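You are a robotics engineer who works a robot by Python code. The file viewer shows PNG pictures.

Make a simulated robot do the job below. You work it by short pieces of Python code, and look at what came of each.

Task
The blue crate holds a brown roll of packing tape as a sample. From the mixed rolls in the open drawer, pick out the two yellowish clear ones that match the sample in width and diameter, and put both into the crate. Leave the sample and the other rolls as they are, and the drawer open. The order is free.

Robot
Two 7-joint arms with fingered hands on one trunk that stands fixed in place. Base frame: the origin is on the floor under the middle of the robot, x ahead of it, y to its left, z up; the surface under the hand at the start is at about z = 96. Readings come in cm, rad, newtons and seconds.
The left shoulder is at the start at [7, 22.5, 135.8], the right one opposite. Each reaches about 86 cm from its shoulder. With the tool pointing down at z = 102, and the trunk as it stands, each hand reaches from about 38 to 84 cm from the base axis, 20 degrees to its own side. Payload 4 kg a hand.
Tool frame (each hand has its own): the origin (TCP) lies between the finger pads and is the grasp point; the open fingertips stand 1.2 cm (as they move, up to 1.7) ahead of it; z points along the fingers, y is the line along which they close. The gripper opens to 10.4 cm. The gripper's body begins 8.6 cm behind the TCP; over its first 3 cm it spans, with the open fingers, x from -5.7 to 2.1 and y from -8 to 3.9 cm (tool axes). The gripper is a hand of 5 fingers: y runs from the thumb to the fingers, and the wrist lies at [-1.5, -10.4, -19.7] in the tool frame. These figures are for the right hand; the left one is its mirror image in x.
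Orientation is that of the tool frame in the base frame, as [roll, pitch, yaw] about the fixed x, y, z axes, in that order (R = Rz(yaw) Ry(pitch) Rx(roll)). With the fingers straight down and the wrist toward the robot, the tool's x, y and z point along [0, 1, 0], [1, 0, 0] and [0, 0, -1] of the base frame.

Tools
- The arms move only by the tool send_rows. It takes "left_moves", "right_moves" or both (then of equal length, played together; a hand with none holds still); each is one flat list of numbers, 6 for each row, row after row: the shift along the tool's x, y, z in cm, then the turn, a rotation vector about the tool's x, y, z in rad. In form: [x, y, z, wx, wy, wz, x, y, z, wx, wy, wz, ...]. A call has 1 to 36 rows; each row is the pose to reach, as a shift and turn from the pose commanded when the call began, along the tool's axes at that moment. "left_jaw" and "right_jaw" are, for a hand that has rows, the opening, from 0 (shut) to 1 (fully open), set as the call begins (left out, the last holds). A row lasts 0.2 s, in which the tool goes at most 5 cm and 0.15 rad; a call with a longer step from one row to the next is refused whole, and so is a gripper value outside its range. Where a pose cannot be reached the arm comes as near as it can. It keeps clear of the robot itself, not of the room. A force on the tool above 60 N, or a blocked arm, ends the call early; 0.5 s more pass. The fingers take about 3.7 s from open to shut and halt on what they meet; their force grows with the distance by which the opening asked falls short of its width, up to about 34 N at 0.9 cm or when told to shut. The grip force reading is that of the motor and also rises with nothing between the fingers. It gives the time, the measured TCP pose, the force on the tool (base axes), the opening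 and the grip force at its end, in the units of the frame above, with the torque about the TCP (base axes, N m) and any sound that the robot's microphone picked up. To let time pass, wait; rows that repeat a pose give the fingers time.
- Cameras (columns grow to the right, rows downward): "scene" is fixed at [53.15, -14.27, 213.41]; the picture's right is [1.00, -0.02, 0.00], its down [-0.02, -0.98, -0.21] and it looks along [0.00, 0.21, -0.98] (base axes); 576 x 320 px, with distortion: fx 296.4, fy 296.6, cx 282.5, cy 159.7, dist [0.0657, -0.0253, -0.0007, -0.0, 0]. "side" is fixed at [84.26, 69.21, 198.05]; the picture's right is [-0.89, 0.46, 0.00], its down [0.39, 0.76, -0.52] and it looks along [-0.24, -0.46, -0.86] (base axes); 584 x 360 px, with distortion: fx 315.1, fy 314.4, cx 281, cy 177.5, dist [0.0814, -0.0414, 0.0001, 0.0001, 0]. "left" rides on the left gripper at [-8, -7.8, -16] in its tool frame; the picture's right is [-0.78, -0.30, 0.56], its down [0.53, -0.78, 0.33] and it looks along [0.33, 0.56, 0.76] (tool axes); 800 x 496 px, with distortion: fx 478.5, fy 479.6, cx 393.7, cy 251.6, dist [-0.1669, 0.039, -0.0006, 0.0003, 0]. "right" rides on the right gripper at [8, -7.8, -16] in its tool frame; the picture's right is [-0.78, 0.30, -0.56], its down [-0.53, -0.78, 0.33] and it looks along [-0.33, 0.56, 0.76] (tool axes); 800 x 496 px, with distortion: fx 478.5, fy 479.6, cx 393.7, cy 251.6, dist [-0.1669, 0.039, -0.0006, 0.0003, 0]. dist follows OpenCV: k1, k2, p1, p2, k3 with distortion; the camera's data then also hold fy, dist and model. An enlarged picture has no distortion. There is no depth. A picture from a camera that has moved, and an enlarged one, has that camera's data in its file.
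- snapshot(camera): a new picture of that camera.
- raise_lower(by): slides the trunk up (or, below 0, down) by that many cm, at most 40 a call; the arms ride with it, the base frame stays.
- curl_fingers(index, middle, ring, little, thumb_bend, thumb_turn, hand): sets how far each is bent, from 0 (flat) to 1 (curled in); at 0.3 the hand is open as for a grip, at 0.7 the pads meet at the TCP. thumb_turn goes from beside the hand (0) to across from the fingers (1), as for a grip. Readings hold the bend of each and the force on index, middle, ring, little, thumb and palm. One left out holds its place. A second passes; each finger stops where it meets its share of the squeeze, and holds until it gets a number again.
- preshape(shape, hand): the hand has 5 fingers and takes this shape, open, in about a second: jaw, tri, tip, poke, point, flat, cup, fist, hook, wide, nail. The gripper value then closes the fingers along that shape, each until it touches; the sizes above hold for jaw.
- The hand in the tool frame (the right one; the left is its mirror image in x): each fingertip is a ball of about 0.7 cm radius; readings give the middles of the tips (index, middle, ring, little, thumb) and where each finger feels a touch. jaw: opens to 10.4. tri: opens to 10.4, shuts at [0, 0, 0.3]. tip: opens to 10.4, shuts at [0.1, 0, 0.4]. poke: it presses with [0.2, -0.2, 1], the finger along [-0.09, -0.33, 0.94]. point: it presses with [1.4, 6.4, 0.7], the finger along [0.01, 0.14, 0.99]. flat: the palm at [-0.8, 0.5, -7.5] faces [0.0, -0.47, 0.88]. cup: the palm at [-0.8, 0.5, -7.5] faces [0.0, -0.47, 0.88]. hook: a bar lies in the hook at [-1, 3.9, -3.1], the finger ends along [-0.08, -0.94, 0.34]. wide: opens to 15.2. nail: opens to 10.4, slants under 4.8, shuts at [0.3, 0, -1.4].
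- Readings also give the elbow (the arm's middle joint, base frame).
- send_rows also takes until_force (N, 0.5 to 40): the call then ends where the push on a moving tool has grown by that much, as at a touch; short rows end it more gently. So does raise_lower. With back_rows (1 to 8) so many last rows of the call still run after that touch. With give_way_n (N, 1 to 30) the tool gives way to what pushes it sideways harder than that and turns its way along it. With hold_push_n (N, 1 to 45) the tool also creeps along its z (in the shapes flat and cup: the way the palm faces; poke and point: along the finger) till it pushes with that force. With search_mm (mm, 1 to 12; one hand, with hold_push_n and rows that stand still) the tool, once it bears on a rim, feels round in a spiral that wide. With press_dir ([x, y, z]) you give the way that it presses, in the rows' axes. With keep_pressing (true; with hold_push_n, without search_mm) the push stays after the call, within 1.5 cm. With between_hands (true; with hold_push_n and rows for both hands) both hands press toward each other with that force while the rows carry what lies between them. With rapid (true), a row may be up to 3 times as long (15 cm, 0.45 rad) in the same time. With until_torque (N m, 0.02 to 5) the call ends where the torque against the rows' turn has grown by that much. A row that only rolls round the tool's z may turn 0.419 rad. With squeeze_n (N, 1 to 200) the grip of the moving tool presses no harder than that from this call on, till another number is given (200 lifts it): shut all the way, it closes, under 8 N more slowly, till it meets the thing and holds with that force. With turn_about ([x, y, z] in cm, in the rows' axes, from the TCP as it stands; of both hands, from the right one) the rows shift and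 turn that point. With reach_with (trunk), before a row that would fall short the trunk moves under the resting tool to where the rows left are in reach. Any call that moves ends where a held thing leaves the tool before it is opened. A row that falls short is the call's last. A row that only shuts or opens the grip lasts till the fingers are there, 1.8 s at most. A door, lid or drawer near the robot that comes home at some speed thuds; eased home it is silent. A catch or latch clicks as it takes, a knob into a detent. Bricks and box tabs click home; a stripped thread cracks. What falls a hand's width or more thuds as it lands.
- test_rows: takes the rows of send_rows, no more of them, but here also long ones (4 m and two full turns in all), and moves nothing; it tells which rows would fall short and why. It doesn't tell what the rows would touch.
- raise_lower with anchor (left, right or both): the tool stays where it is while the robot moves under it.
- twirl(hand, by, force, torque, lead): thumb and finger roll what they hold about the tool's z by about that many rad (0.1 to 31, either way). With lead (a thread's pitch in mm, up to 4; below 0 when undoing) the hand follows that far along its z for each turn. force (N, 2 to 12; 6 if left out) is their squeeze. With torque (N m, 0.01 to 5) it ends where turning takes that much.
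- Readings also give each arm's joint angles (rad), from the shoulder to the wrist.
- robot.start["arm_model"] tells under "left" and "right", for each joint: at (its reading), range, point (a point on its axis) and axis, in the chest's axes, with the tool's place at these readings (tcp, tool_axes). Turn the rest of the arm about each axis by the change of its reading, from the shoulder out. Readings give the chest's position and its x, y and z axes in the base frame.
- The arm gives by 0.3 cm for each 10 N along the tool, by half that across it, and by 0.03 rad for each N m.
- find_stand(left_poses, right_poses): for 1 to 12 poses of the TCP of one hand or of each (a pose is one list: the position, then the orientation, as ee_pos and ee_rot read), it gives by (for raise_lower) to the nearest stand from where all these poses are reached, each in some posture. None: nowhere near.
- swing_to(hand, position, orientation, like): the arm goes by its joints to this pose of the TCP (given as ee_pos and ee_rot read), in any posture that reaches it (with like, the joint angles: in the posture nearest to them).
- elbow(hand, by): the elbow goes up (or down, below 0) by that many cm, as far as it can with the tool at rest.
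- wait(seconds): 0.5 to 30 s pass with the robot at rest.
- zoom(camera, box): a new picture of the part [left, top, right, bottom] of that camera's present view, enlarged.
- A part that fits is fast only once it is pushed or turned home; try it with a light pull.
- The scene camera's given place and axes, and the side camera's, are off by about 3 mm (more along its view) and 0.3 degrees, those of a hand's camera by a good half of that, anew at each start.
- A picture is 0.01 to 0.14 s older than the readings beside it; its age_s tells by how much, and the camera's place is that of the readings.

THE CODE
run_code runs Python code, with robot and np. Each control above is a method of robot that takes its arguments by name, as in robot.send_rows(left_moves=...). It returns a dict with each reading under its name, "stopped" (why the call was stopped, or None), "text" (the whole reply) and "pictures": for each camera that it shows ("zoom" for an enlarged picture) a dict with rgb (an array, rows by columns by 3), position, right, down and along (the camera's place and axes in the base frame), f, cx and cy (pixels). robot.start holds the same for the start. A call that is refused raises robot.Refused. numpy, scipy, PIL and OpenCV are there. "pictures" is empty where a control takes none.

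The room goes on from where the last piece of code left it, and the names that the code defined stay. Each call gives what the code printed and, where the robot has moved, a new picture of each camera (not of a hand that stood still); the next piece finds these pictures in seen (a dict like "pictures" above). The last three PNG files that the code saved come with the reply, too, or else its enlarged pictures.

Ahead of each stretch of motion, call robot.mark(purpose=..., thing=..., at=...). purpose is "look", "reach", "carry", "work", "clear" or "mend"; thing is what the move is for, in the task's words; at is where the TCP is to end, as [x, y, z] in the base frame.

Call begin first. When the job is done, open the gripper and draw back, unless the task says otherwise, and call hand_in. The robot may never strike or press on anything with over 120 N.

Request:
begin()

```text
The code runs in /workdir/runs/start0.
time_s: 0.0
left_ee_pos: [41.42, 36.75, 135.98]
left_ee_rot: [3.141, 0.0, 1.571]
left_wrist_force: [-0.3, -0.3, 0.1]
left_moment: [0.0, -0.02, -0.01]
left_gripper_width: 10.36
left_finger_force: 0.0
left_shape: jaw
left_bend: [0.3, 0.3, 0.3, 0.3, 0.3, 0.97]
left_finger forces: [0.0, 0.0, 0.1, 0.0, 0.0, 0.0]
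left_fingertips: [[-0.61, 5.78, 0.33], [1.09, 5.92, 0.4], [2.78, 6.01, 0.05], [4.29, 5.7, -1.95], [-0.09, -5.95, 0.25]]
left_joint angles: [0.209, 1.801, 0.365, 2.117, 1.709, -1.393, 0.625]
left_elbow: [7.07, 54.49, 144.02]
right_ee_pos: [62.59, -3.79, 134.03]
right_ee_rot: [3.141, 0.0, 1.572]
right_wrist_force: [0.1, 0.4, -0.8]
right_moment: [-0.02, 0.0, -0.01]
right_gripper_width: 10.4
right_finger_force: 0.2
right_shape: jaw
right_bend: [0.3, 0.3, 0.3, 0.3, 0.3, 0.97]
right_finger forces: [0.1, 0.1, 0.1, 0.0, 0.0, 0.0]
right_fingertips: [[0.56, 5.85, 0.31], [-1.09, 5.94, 0.5], [-2.75, 5.88, 0.03], [-4.28, 5.72, -1.9], [-0.04, -5.88, 0.23]]
right_joint angles: [1.656, 0.271, -1.122, 1.401, -2.154, 1.721, -2.18]
right_elbow: [39.06, -29.67, 139.46]
trunk travel left (down, up): [-85.3, 8.7]
chest position: [-0.03, 0.11, 135.81]
chest axes: [[1.0, -0.0002, -0.0002], [0.0002, 1.0, -0.0002], [0.0002, 0.0002, 1.0]]
at 0 s; pictures: scene, right, left, side
```

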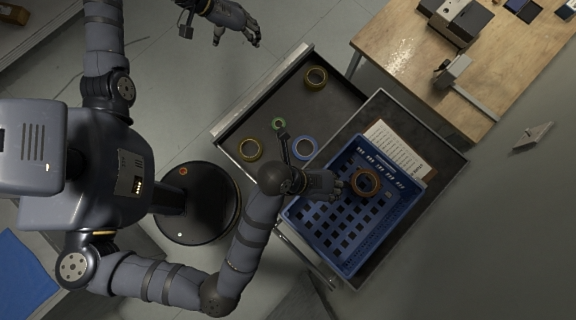

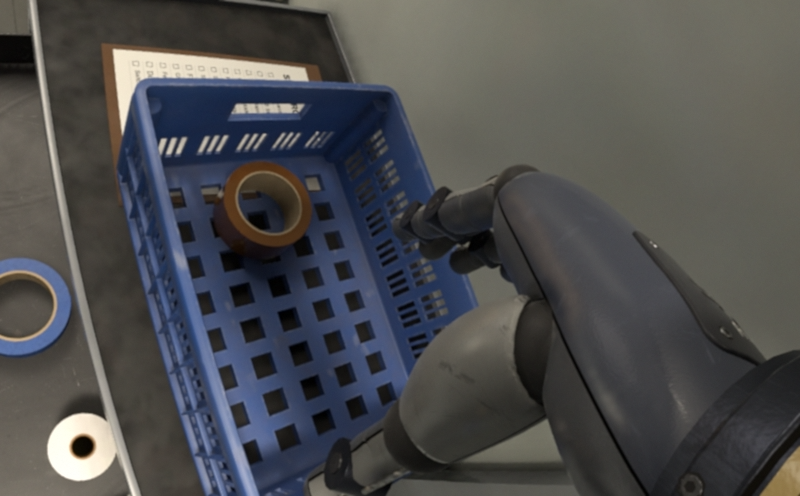

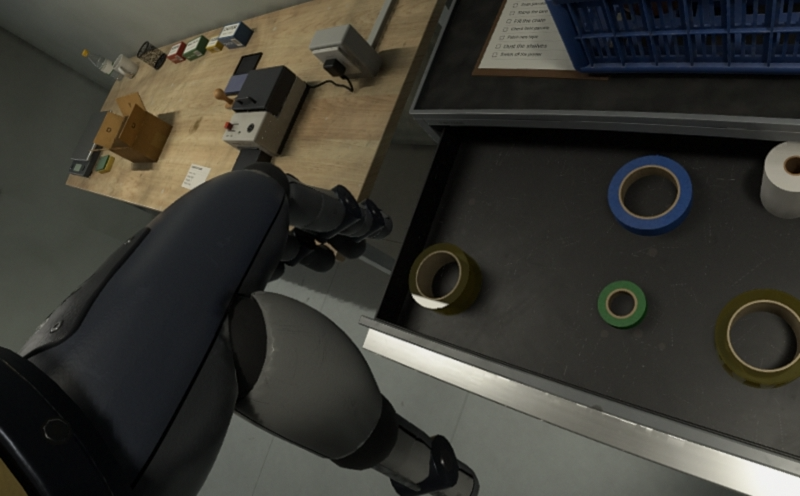

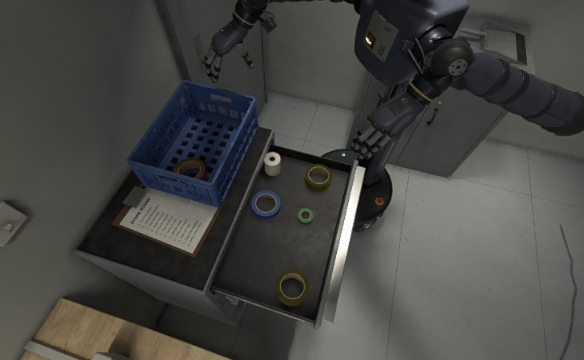

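```python
import cv2, json
from PIL import Image
print(robot.start.keys())
print(robot.start['arm_model'])
P=robot.start['pictures']
for k,v in P.items():
    print(k,{a:(b if a!='rgb' else b.shape) for a,b in v.items()})
Z={}
Z['side_drawer']=robot.zoom(camera='side',box=[195,130,375,335])['pictures']['zoom']
Z['scene_drawer']=robot.zoom(camera='scene',box=[200,35,400,215])['pictures']['zoom']
Z['side_crate']=robot.zoom(camera='side',box=[115,70,275,220])['pictures']['zoom']
for k,v in Z.items():
    print(k,{a:(b if a!='rgb' else b.shape) for a,b in v.items()})
    Image.fromarray(v['rgb']).save(k+'.png')
```

```text
dict_keys(['stopped', 'text', 'time_s', 'left_ee_pos', 'left_ee_rot', 'left_wrist_force', 'left_moment', 'left_gripper_width', 'left_finger_force', 'left_shape', 'left_bend', 'left_finger forces', 'left_fingertips', 'left_joint angles', 'left_elbow', 'right_ee_pos', 'right_ee_rot', 'right_wrist_force', 'right_moment', 'right_gripper_width', 'right_finger_force', 'right_shape', 'right_bend', 'right_finger forces', 'right_fingertips', 'right_joint angles', 'right_elbow', 'trunk travel left (down, up)', 'chest position', 'chest axes', 'pictures', 'arm_model'])
{'left': {'at': [0.20857, 1.80118, 0.36512, 2.11743, 1.70815, -1.3933, 0.62535], 'range': [[-1.15192, 2.96706], [-0.40143, 2.56563], [-2.56563, 2.56563], [0.03491, 2.51327], [-2.86234, 2.86234], [-2.00713, 2.00713], [-3.00197, 3.00197]], 'point': [[6.98, 15.48, 0.01], [6.98, 22.48, 0.01], [6.51, 32.12, 2.23], [7.1, 54.44, 8.46], [15.27, 50.31, 12.76], [30.94, 38.17, 19.92], [34.26, 38.17, 15.53]], 'axis': [[0.0, -1.0, -0.0002], [0.9783, 0.0, 0.2073], [0.0474, -0.9735, -0.2236], [0.5378, 0.2135, -0.8156], [-0.7437, 0.5758, -0.3396], [-0.4671, -0.811, -0.3523], [-0.6021, -0.0001, 0.7984]], 'slides': [False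, False, False, False, False, False, False], 'tcp': [41.4, 36.67, 0.2], 'tool_axes': [[-0.0004, 1.0, -0.0002], [1.0, 0.0004, 0.0003], [0.0003, -0.0002, -1.0]]}, 'right': {'at': [1.65632, 0.27053, -1.1226, 1.4008, -2.15409, 1.72037, -2.18044], 'range': [[-1.15192, 2.96706], [-0.40143, 2.56563], [-2.56563, 2.56563], [0.03491, 2.51327], [-2.86234, 2.86234], [-2.00713, 2.00713], [-3.00197, 3.00197]], 'point': [[6.98, -15.52, 0.01], [6.98, -22.52, 0.0], [16.48, -25.17, 0.82], [39.06, -29.61, 3.63], [44.48, -22.39, 8.2], [52.12, -5.3, 17.9], [55.43, -5.3, 13.5]], 'axis': [[0.0, -1.0, -0.0002], [0.0856, 0.0002, -0.9963], [0.9601, -0.2673, 0.0824], [-0.1925, -0.4178, 0.8879], [0.3624, 0.8106, 0.46], [-0.6551, 0.5726, -0.493], [0.6015, 0.0004, -0.7988]], 'slides': [False, False, False, False, False, False, False], 'tcp': [62.56, -3.79, -1.83], 'tool_axes': [[-0.0003, 1.0, 0.0003], [1.0, 0.0003, -0.0004], [-0.0004, 0.0003, -1.0]]}}
scene {'position': array([ 53.15, -14.27, 213.41]), 'right': array([ 0.9998, -0.0183,  0.    ]), 'down': array([-0.0179, -0.9769, -0.2127]), 'along': array([ 0.0039,  0.2127, -0.9771]), 'f': 296.4, 'cx': 282.5, 'cy': 159.7, 'fy': 296.6, 'dist': array([ 0.0657, -0.0253, -0.0007, -0.    ,  0.    ]), 'model': 'radial', 'age_s': 0.024, 'rgb': (320, 576, 3)}
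right {'position': array([ 54.85,   4.4 , 150.05]), 'right': array([ 0.295 , -0.7771,  0.556 ]), 'down': array([-0.7783, -0.5329, -0.332 ]), 'along': array([ 0.5543, -0.3348, -0.762 ]), 'f': 478.5, 'cx': 393.7, 'cy': 251.6, 'fy': 479.6, 'dist': array([-0.1669,  0.039 , -0.0006,  0.0003,  0.    ]), 'model': 'radial', 'age_s': 0.029, 'rgb': (496, 800, 3)}
left {'position': array([ 33.75,  28.79, 151.84]), 'right': array([-0.2959, -0.7765, -0.5564]), 'down': array([-0.7772,  0.5344, -0.3325]), 'along': array([ 0.5554,  0.3339, -0.7615]), 'f': 478.5, 'cx': 393.7, 'cy': 251.6, 'fy': 479.6, 'dist': array([-0.1669,  0.039 , -0.0006,  0.0003,  0.    ]), 'model': 'radial', 'age_s': 0.043, 'rgb': (496, 800, 3)}
side {'position': array([ 84.26,  69.21, 198.05]), 'right': array([-0.8889,  0.458 ,  0.    ]), 'down': array([ 0.3923,  0.7614, -0.516 ]), 'along': array([-0.2364, -0.4587, -0.8566]), 'f': 315.1, 'cx': 281.0, 'cy': 177.5, 'fy': 314.4, 'dist': array([ 0.0814, -0.0414,  0.0001,  0.0001,  0.    ]), 'model': 'radial', 'age_s': 0.035, 'rgb': (360, 584, 3)}
side_drawer {'position': array([ 84.26,  69.21, 198.05]), 'right': array([-0.8889,  0.458 ,  0.    ]), 'down': array([ 0.3923,  0.7614, -0.516 ]), 'along': array([-0.2364, -0.4587, -0.8566]), 'f': 558.9, 'cx': 285.0, 'cy': 84.1, 'age_s': 0.035, 'rgb': (359, 584, 3)}
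scene_drawer {'position': array([ 53.15, -14.27, 213.41]), 'right': array([ 0.9998, -0.0183,  0.    ]), 'down': array([-0.0179, -0.9769, -0.2127]), 'along': array([ 0.0039,  0.2127, -0.9771]), 'f': 531.8, 'cx': 257.2, 'cy': 220.9, 'age_s': 0.024, 'rgb': (320, 576, 3)}
side_crate {'position': array([ 84.26,  69.21, 198.05]), 'right': array([-0.8889,  0.458 ,  0.    ]), 'down': array([ 0.3923,  0.7614, -0.516 ]), 'along': array([-0.2364, -0.4587, -0.8566]), 'f': 758.6, 'cx': 495.1, 'cy': 256.9, 'age_s': 0.035, 'rgb': (359, 584, 3)}
at 0 s; pictures: side_drawer.png, scene_drawer.png, side_crate.png
```

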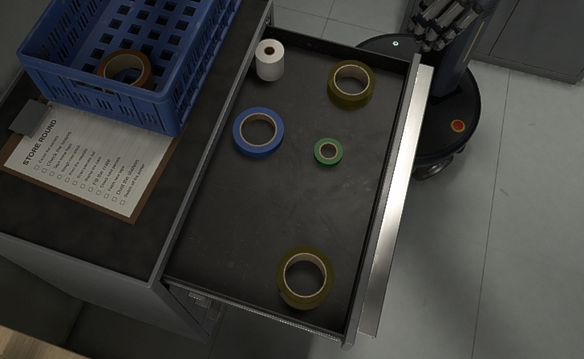

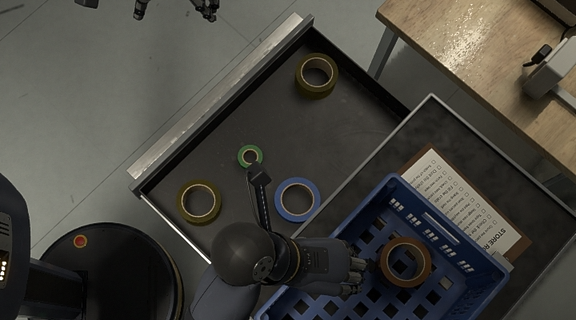

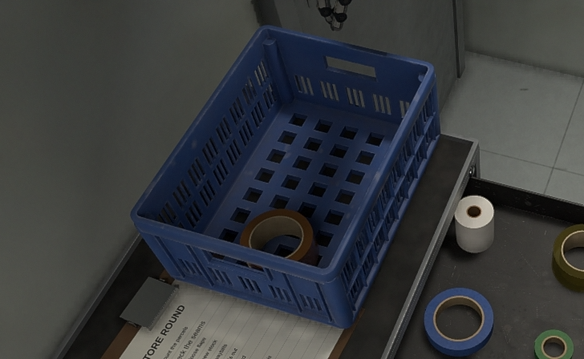

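```python
def zm(cam,cx,cy,w,name=None):
    H,W=robot.start['pictures'][cam]['rgb'].shape[:2]
    h=w*H/W
    p=robot.zoom(camera=cam,box=[cx-w/2,cy-h/2,cx+w/2,cy+h/2])['pictures']['zoom']
    if name: Z[name]=p
    return p
def gam(im,g=0.6):
    return (255*(im/255.)**g).astype(np.uint8)
zm('side',292,288,90,'sA');zm('scene',316,77,90,'cA');zm('side',318,177,90,'sB');zm('scene',250,150,90,'cB');zm('side',191,170,90,'sS');zm('scene',366,182,90,'cS')
def stack(names,fn,s=2,g=0.6):
    ims=[cv2.resize(gam(Z[n]['rgb'],g),None,fx=s,fy=s,interpolation=cv2.INTER_CUBIC) for n in names]
    W=max(i.shape[1] for i in ims)
    ims=[np.pad(i,((0,0),(0,W-i.shape[1]),(0,0))) for i in ims]
    Image.fromarray(np.vstack(ims)).save(fn)
stack(['sA','cA'],'A.png');stack(['sB','cB'],'B.png');stack(['sS','cS'],'S.png')
for k in ['sA','cA']: print({a:(b if a!='rgb' else b.shape) for a,b in Z[k].items()})
```

```text
{'position': array([ 84.26,  69.21, 198.05]), 'right': array([-0.8889,  0.458 ,  0.    ]), 'down': array([ 0.3923,  0.7614, -0.516 ]), 'along': array([-0.2364, -0.4587, -0.8566]), 'f': 2058.0, 'cx': 220.8, 'cy': -535.3, 'age_s': 0.035, 'rgb': (359, 584, 3)}
{'position': array([ 53.15, -14.27, 213.41]), 'right': array([ 0.9998, -0.0183,  0.    ]), 'down': array([-0.0179, -0.9769, -0.2127]), 'along': array([ 0.0039,  0.2127, -0.9771]), 'f': 1907.6, 'cx': 74.0, 'cy': 687.4, 'age_s': 0.024, 'rgb': (320, 576, 3)}
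at 0 s; pictures: A.png, B.png, S.png
```

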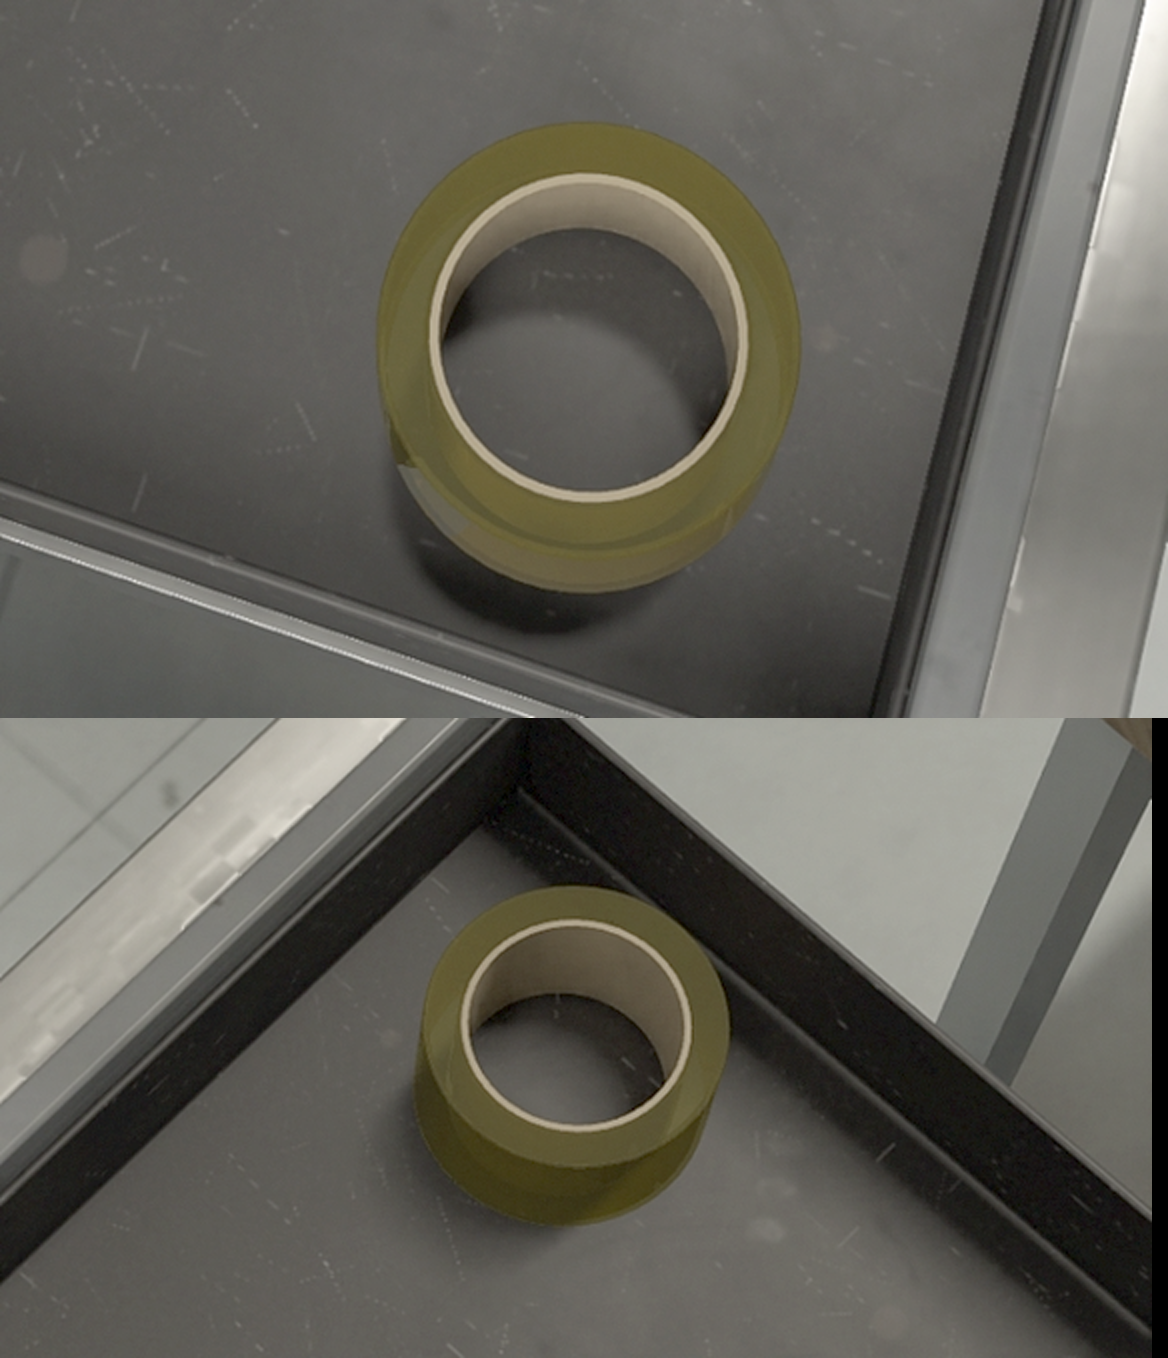

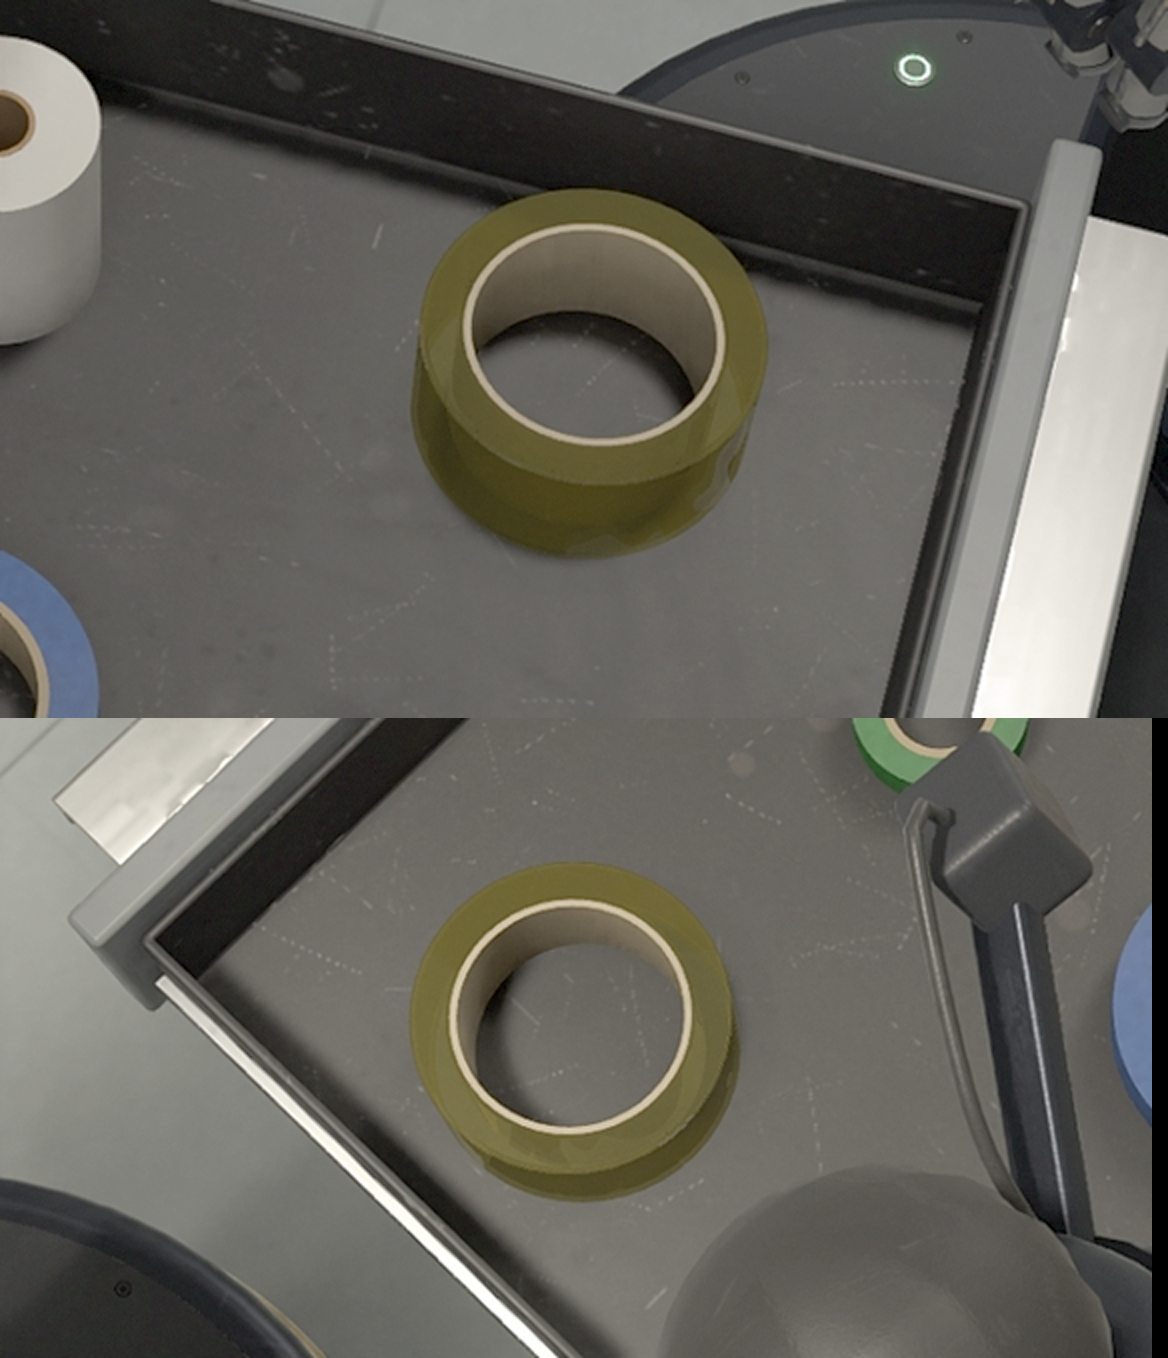

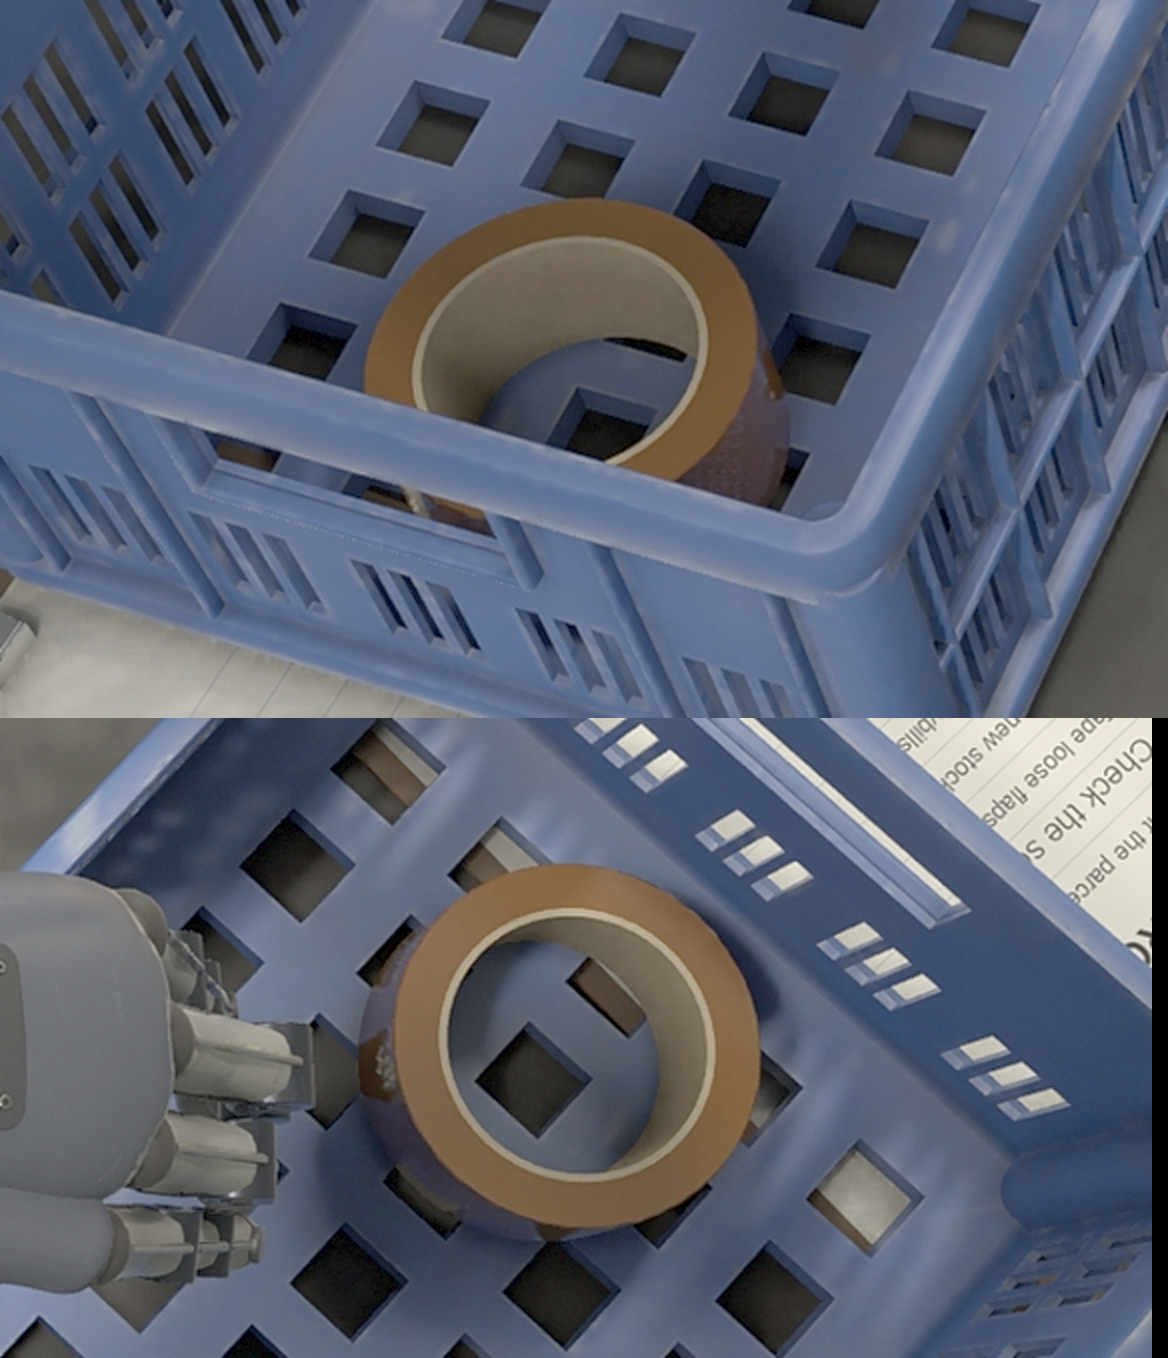

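```python
from scipy.optimize import least_squares
from scipy.spatial.transform import Rotation as Rot
np.set_printoptions(precision=2,suppress=True,linewidth=160)
def ray(p,u,v):
    fx=p['f'];fy=p.get('fy',fx)
    if 'dist' in p and p['dist'] is not None:
        K=np.array([[fx,0,p['cx']],[0,fy,p['cy']],[0,0,1]])
        xy=cv2.undistortPointsIter(np.array([[[u,v]]],float),K,np.array(p['dist']),None,None,(3,100,1e-9))[0,0]
    else: xy=((u-p['cx'])/fx,(v-p['cy'])/fy)
    d=xy[0]*np.array(p['right'])+xy[1]*np.array(p['down'])+np.array(p['along'])
    return np.array(p['position']),d/np.linalg.norm(d)
def onz(p,u,v,z):
    o,d=ray(p,u,v);return o+d*(z-o[2])/d[2]
def proj(p,X):
    X=np.atleast_2d(X)-np.array(p['position'])
    c=np.stack([X@p['right'],X@p['down'],X@p['along']],1)
    K=np.array([[p['f'],0,p['cx']],[0,p.get('fy',p['f']),p['cy']],[0,0,1]])
    return cv2.projectPoints(c,np.zeros(3),np.zeros(3),K,np.array(p.get('dist',np.zeros(5)),float))[0][:,0]
def tri(obs):
    A=np.zeros((3,3));b=np.zeros(3);rs=[ray(*o) for o in obs]
    for o,d in rs:
        M=np.eye(3)-np.outer(d,d);A+=M;b+=M@o
    X=np.linalg.solve(A,b)
    return X,np.array([np.linalg.norm(np.cross(X-o,d)) for o,d in rs])
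def h(pts,off=0): return [((u+.5)/2-.5,(v-off+.5)/2-.5) for u,v in pts]
D={
'A':dict(core=[('sA',h([(429,335),(748,340),(585,173),(590,503)])),('cA',h([(461,1026),(692,1028),(575,919),(578,1133)],718))],
  out=[('sA',h([(377,335),(801,340),(585,121),(590,556)])),('cA',h([(423,1026),(730,1028),(575,885),(578,1168)],718))],
  bot=[('sA',h([(585,593)])),('cA',h([(565,1226)],718))]),
'B':dict(core=[('sB',h([(463,330),(725,338),(590,223),(598,446)])),('cB',h([(449,1016),(692,1016),(572,899),(570,1134)],718))],
  out=[('sB',h([(420,330),(767,340),(588,188),(600,485)])),('cB',h([(410,1016),(732,1016),(572,862),(570,1173)],718))],
  bot=[('sB',h([(585,558)])),('cB',h([(585,1202)],718))]),
'S':dict(core=[('sS',h([(413,385),(708,345),(580,236),(655,440)])),('cS',h([(439,1040),(715,1050),(575,908),(580,1182)],718))],
  out=[('sS',h([(365,380),(757,340),(590,197),(700,458)])),('cS',h([(394,1040),(761,1050),(575,864),(580,1228)],718))],
  bot=[('sS',h([(790,435)])),('cS',h([(359,1062)],718))])}
ROLL={}
for n,d in D.items():
    def res(x):
        r=[]
        for key,rad,z in(('core',x[3],x[2]),('out',x[4],x[2]),('bot',x[4],x[5])):
            for pn,pts in d[key]:
                for u,v in pts:
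                    r.append(np.linalg.norm(onz(Z[pn],u,v,z)[:2]-x[:2])-rad)
        return r
    c=tri([(Z[pn],*np.mean(pts,0)) for pn,pts in d['core']])[0]
    s=least_squares(res,[*c,4,5.3,c[2]-4.8]);ROLL[n]=s.x
    print(n,s.x,np.array(s.fun))
```

```text
A [69.83 50.38 90.55  4.07  5.39 86.07] [ 0.46 -0.54 -0.06  0.07  0.45 -0.49  0.2  -0.1   0.46 -0.52 -0.06 -0.02  0.46 -0.48  0.19 -0.11  0.12 -0.04]
B [40.2  17.6  90.48  4.07  5.37 85.73] [ 0.49 -0.53 -0.04  0.06  0.49 -0.5   0.17 -0.15  0.51 -0.54 -0.03  0.11  0.49 -0.47  0.16 -0.14  0.05 -0.14]
S [ 84.98   0.37 102.73   4.     5.33  98.03] [ 0.48 -0.39 -0.15 -0.14  0.47 -0.4   0.21 -0.08  0.44 -0.38 -0.17 -0.14  0.46 -0.38  0.2  -0.09 -0.39  0.46]
at 0 s; pictures: none, as the robot has not moved
```

```python
Z['l1']=robot.zoom(camera='left',box=[380,100,800,400])['pictures']['zoom']
Z['r1']=robot.zoom(camera='right',box=[0,0,800,496])['pictures']['zoom']
zm('side',255,228,280,'sD')
stack(['l1'],'l1.png',2,0.5);stack(['r1'],'r1.png',2,0.7);stack(['sD'],'sD.png',3,0.5)
```

```text
at 0 s; pictures: l1.png, r1.png, sD.png
```

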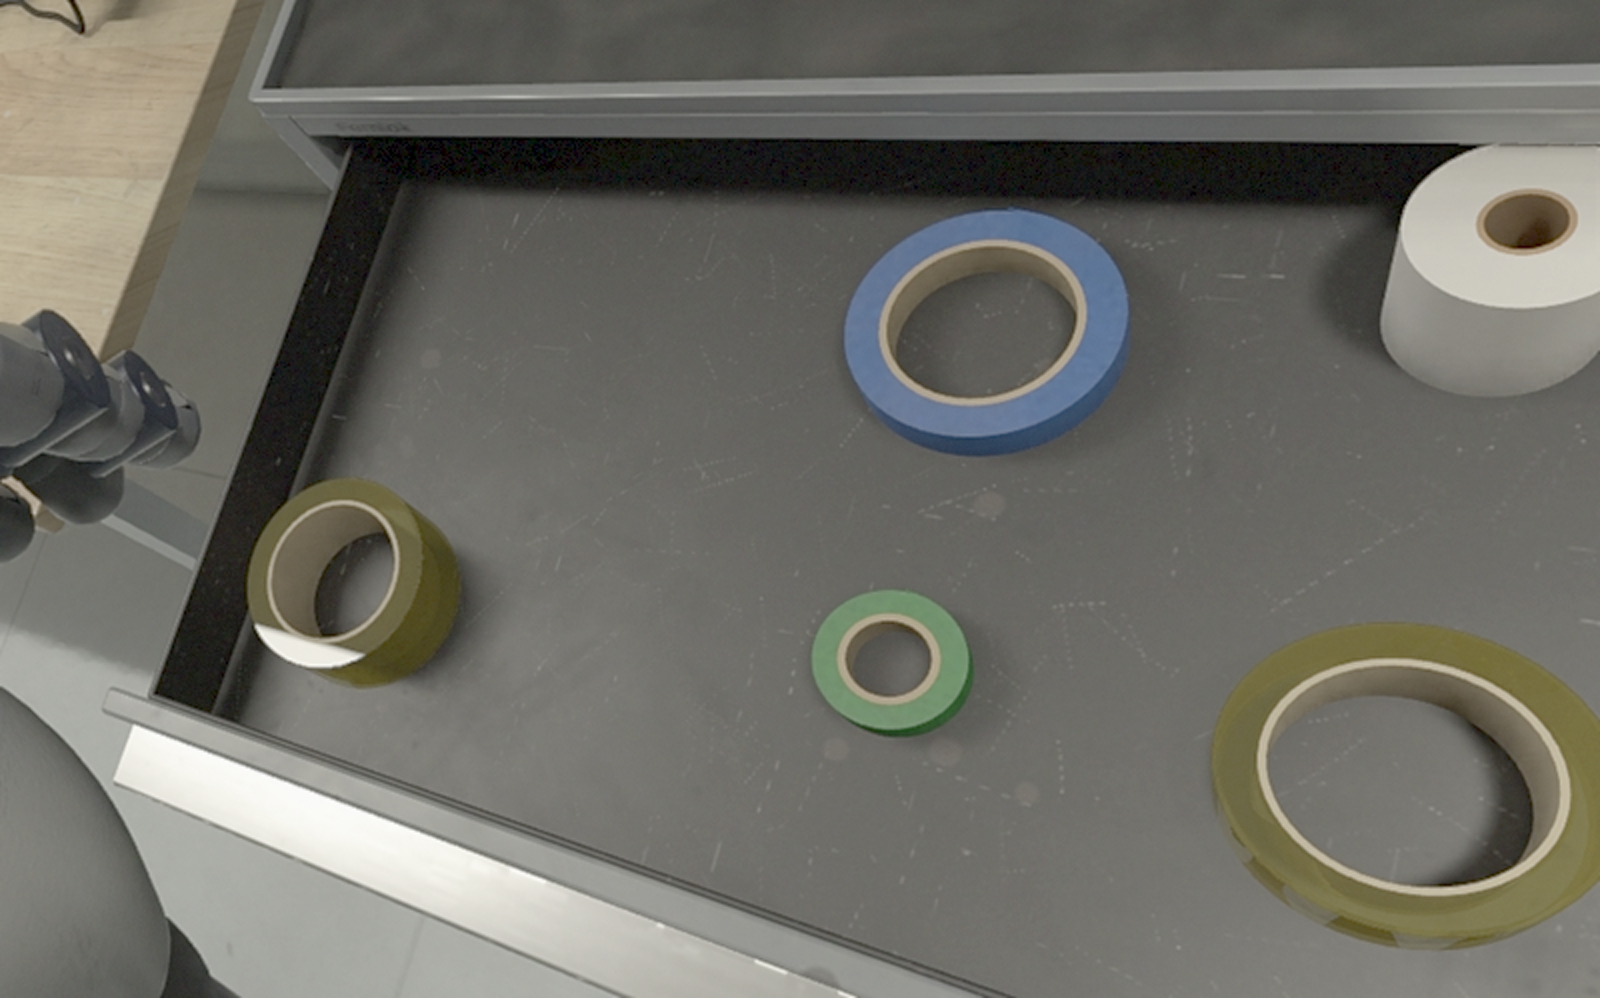

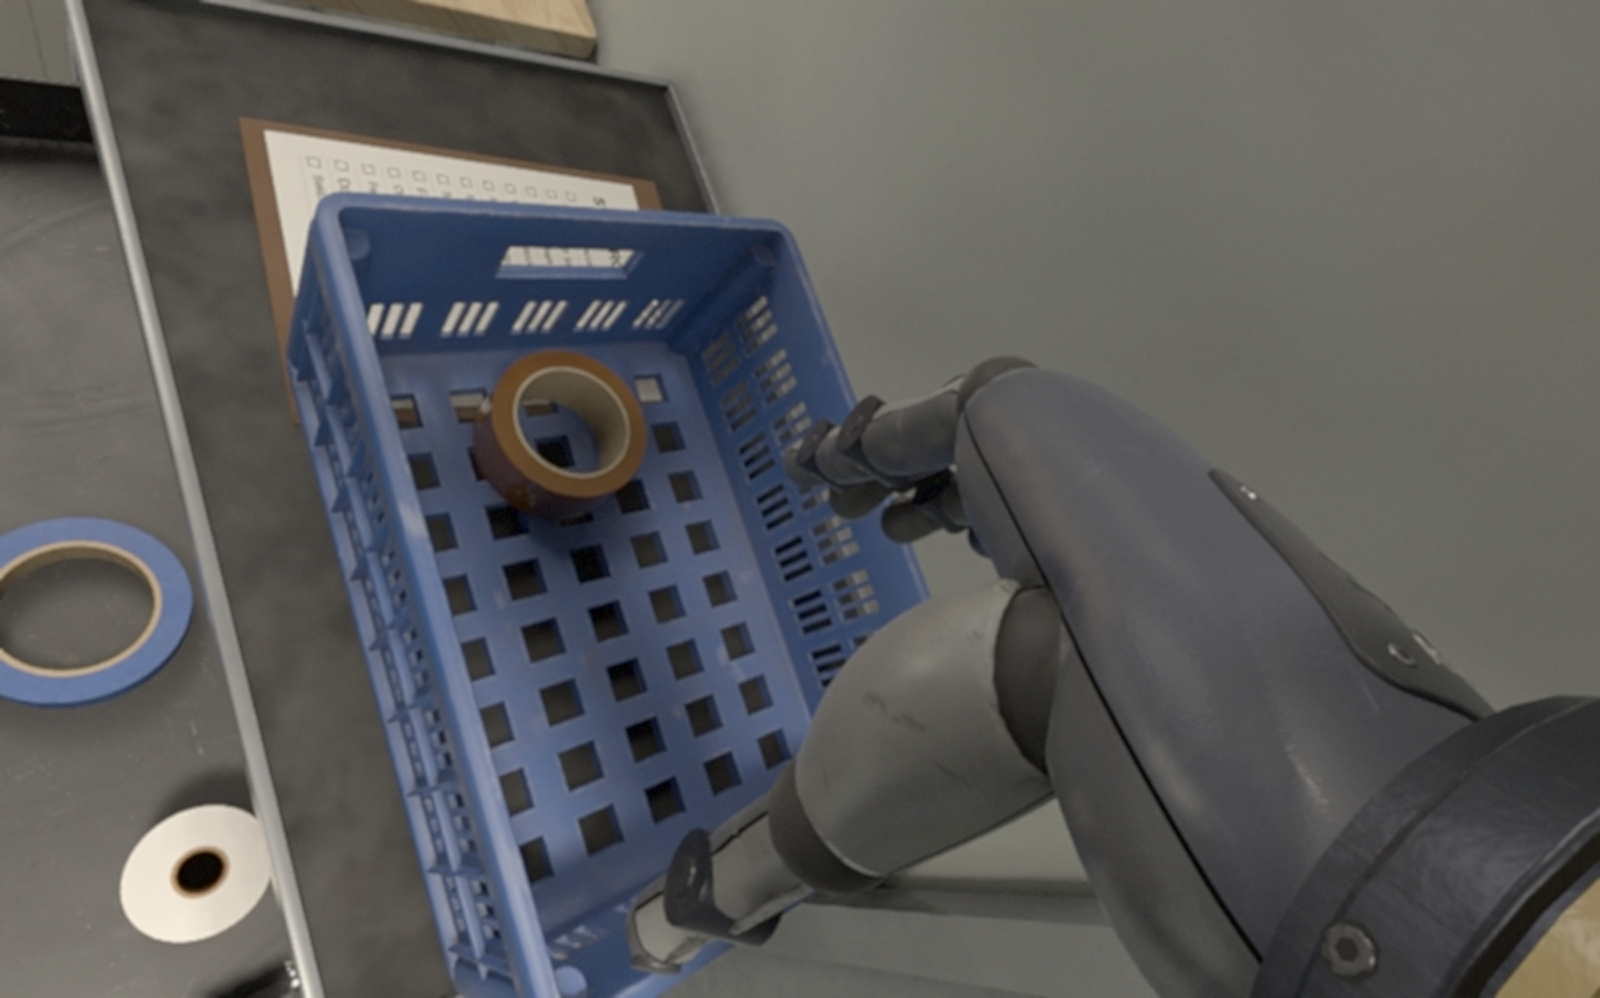

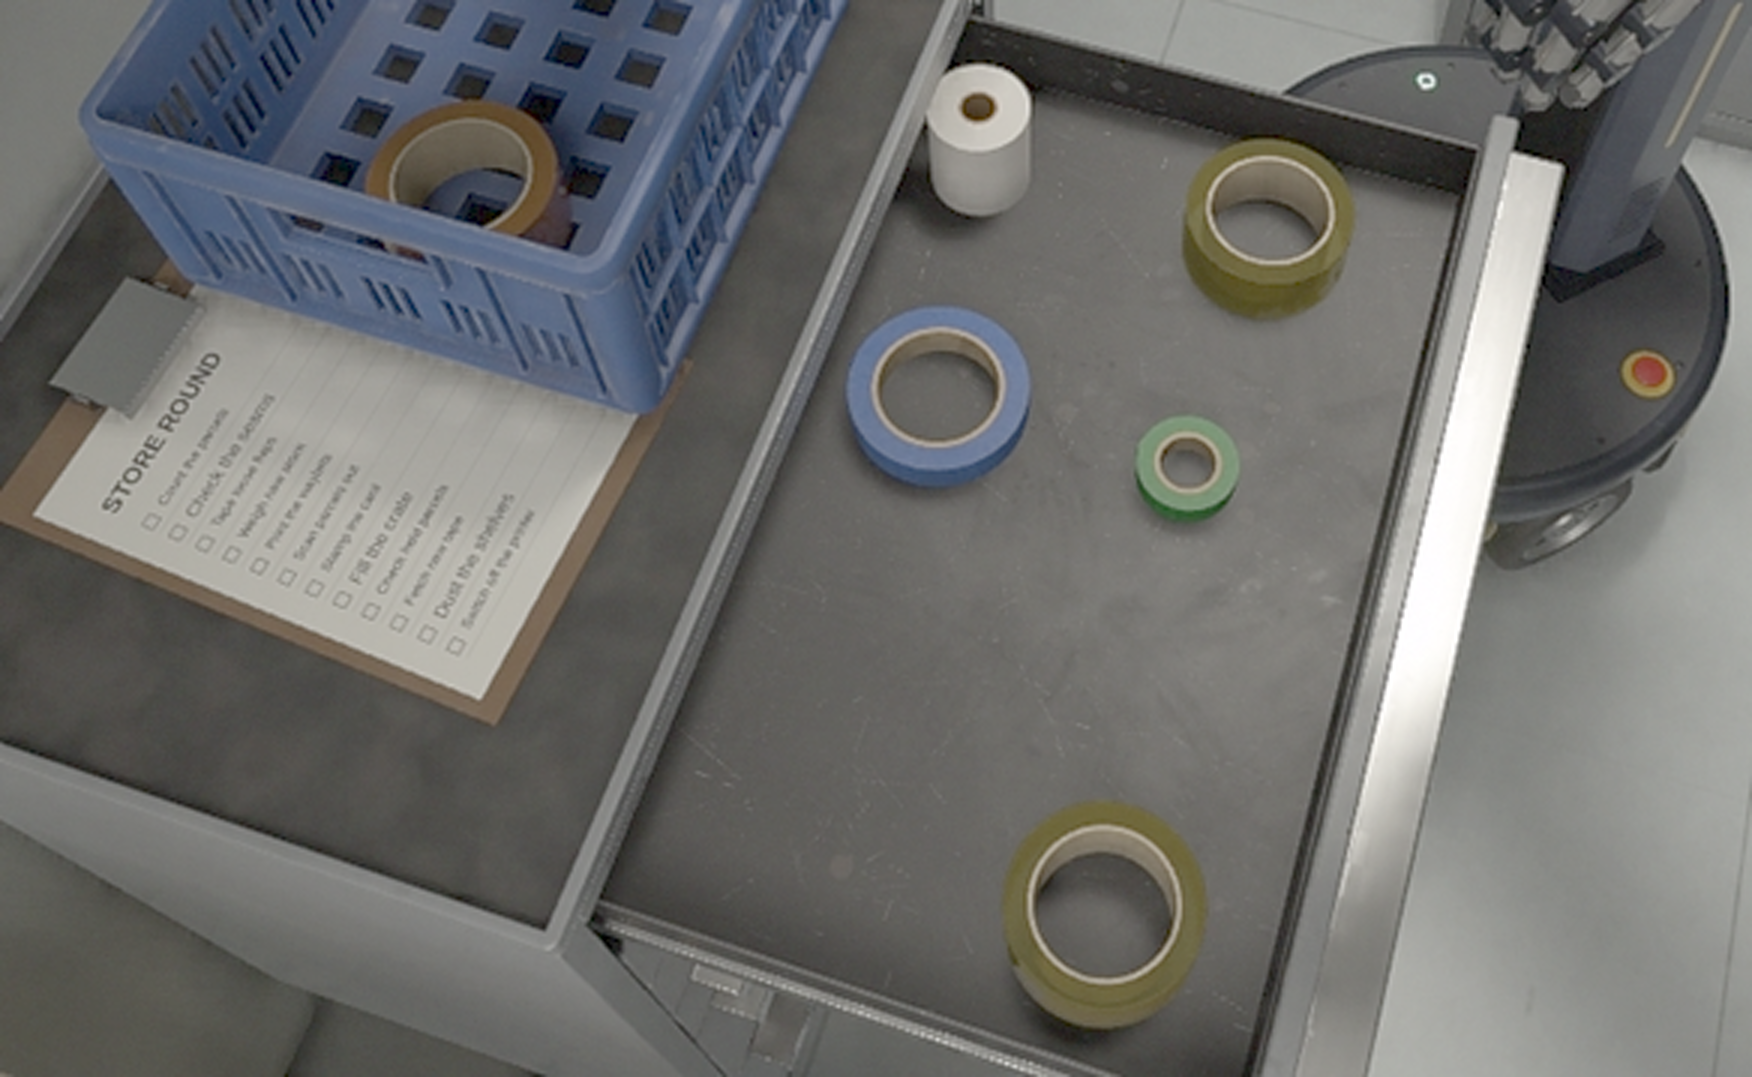

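```python
zm('scene',355,205,280,'cC');zm('side',195,142,220,'sC');zm('scene',295,125,300,'cD')
stack(['cC'],'cC.png',3,0.6);stack(['sC'],'sC.png',3,0.6);stack(['cD'],'cD.png',3,0.6)
```

```text
at 0 s; pictures: cC.png, sC.png, cD.png
```

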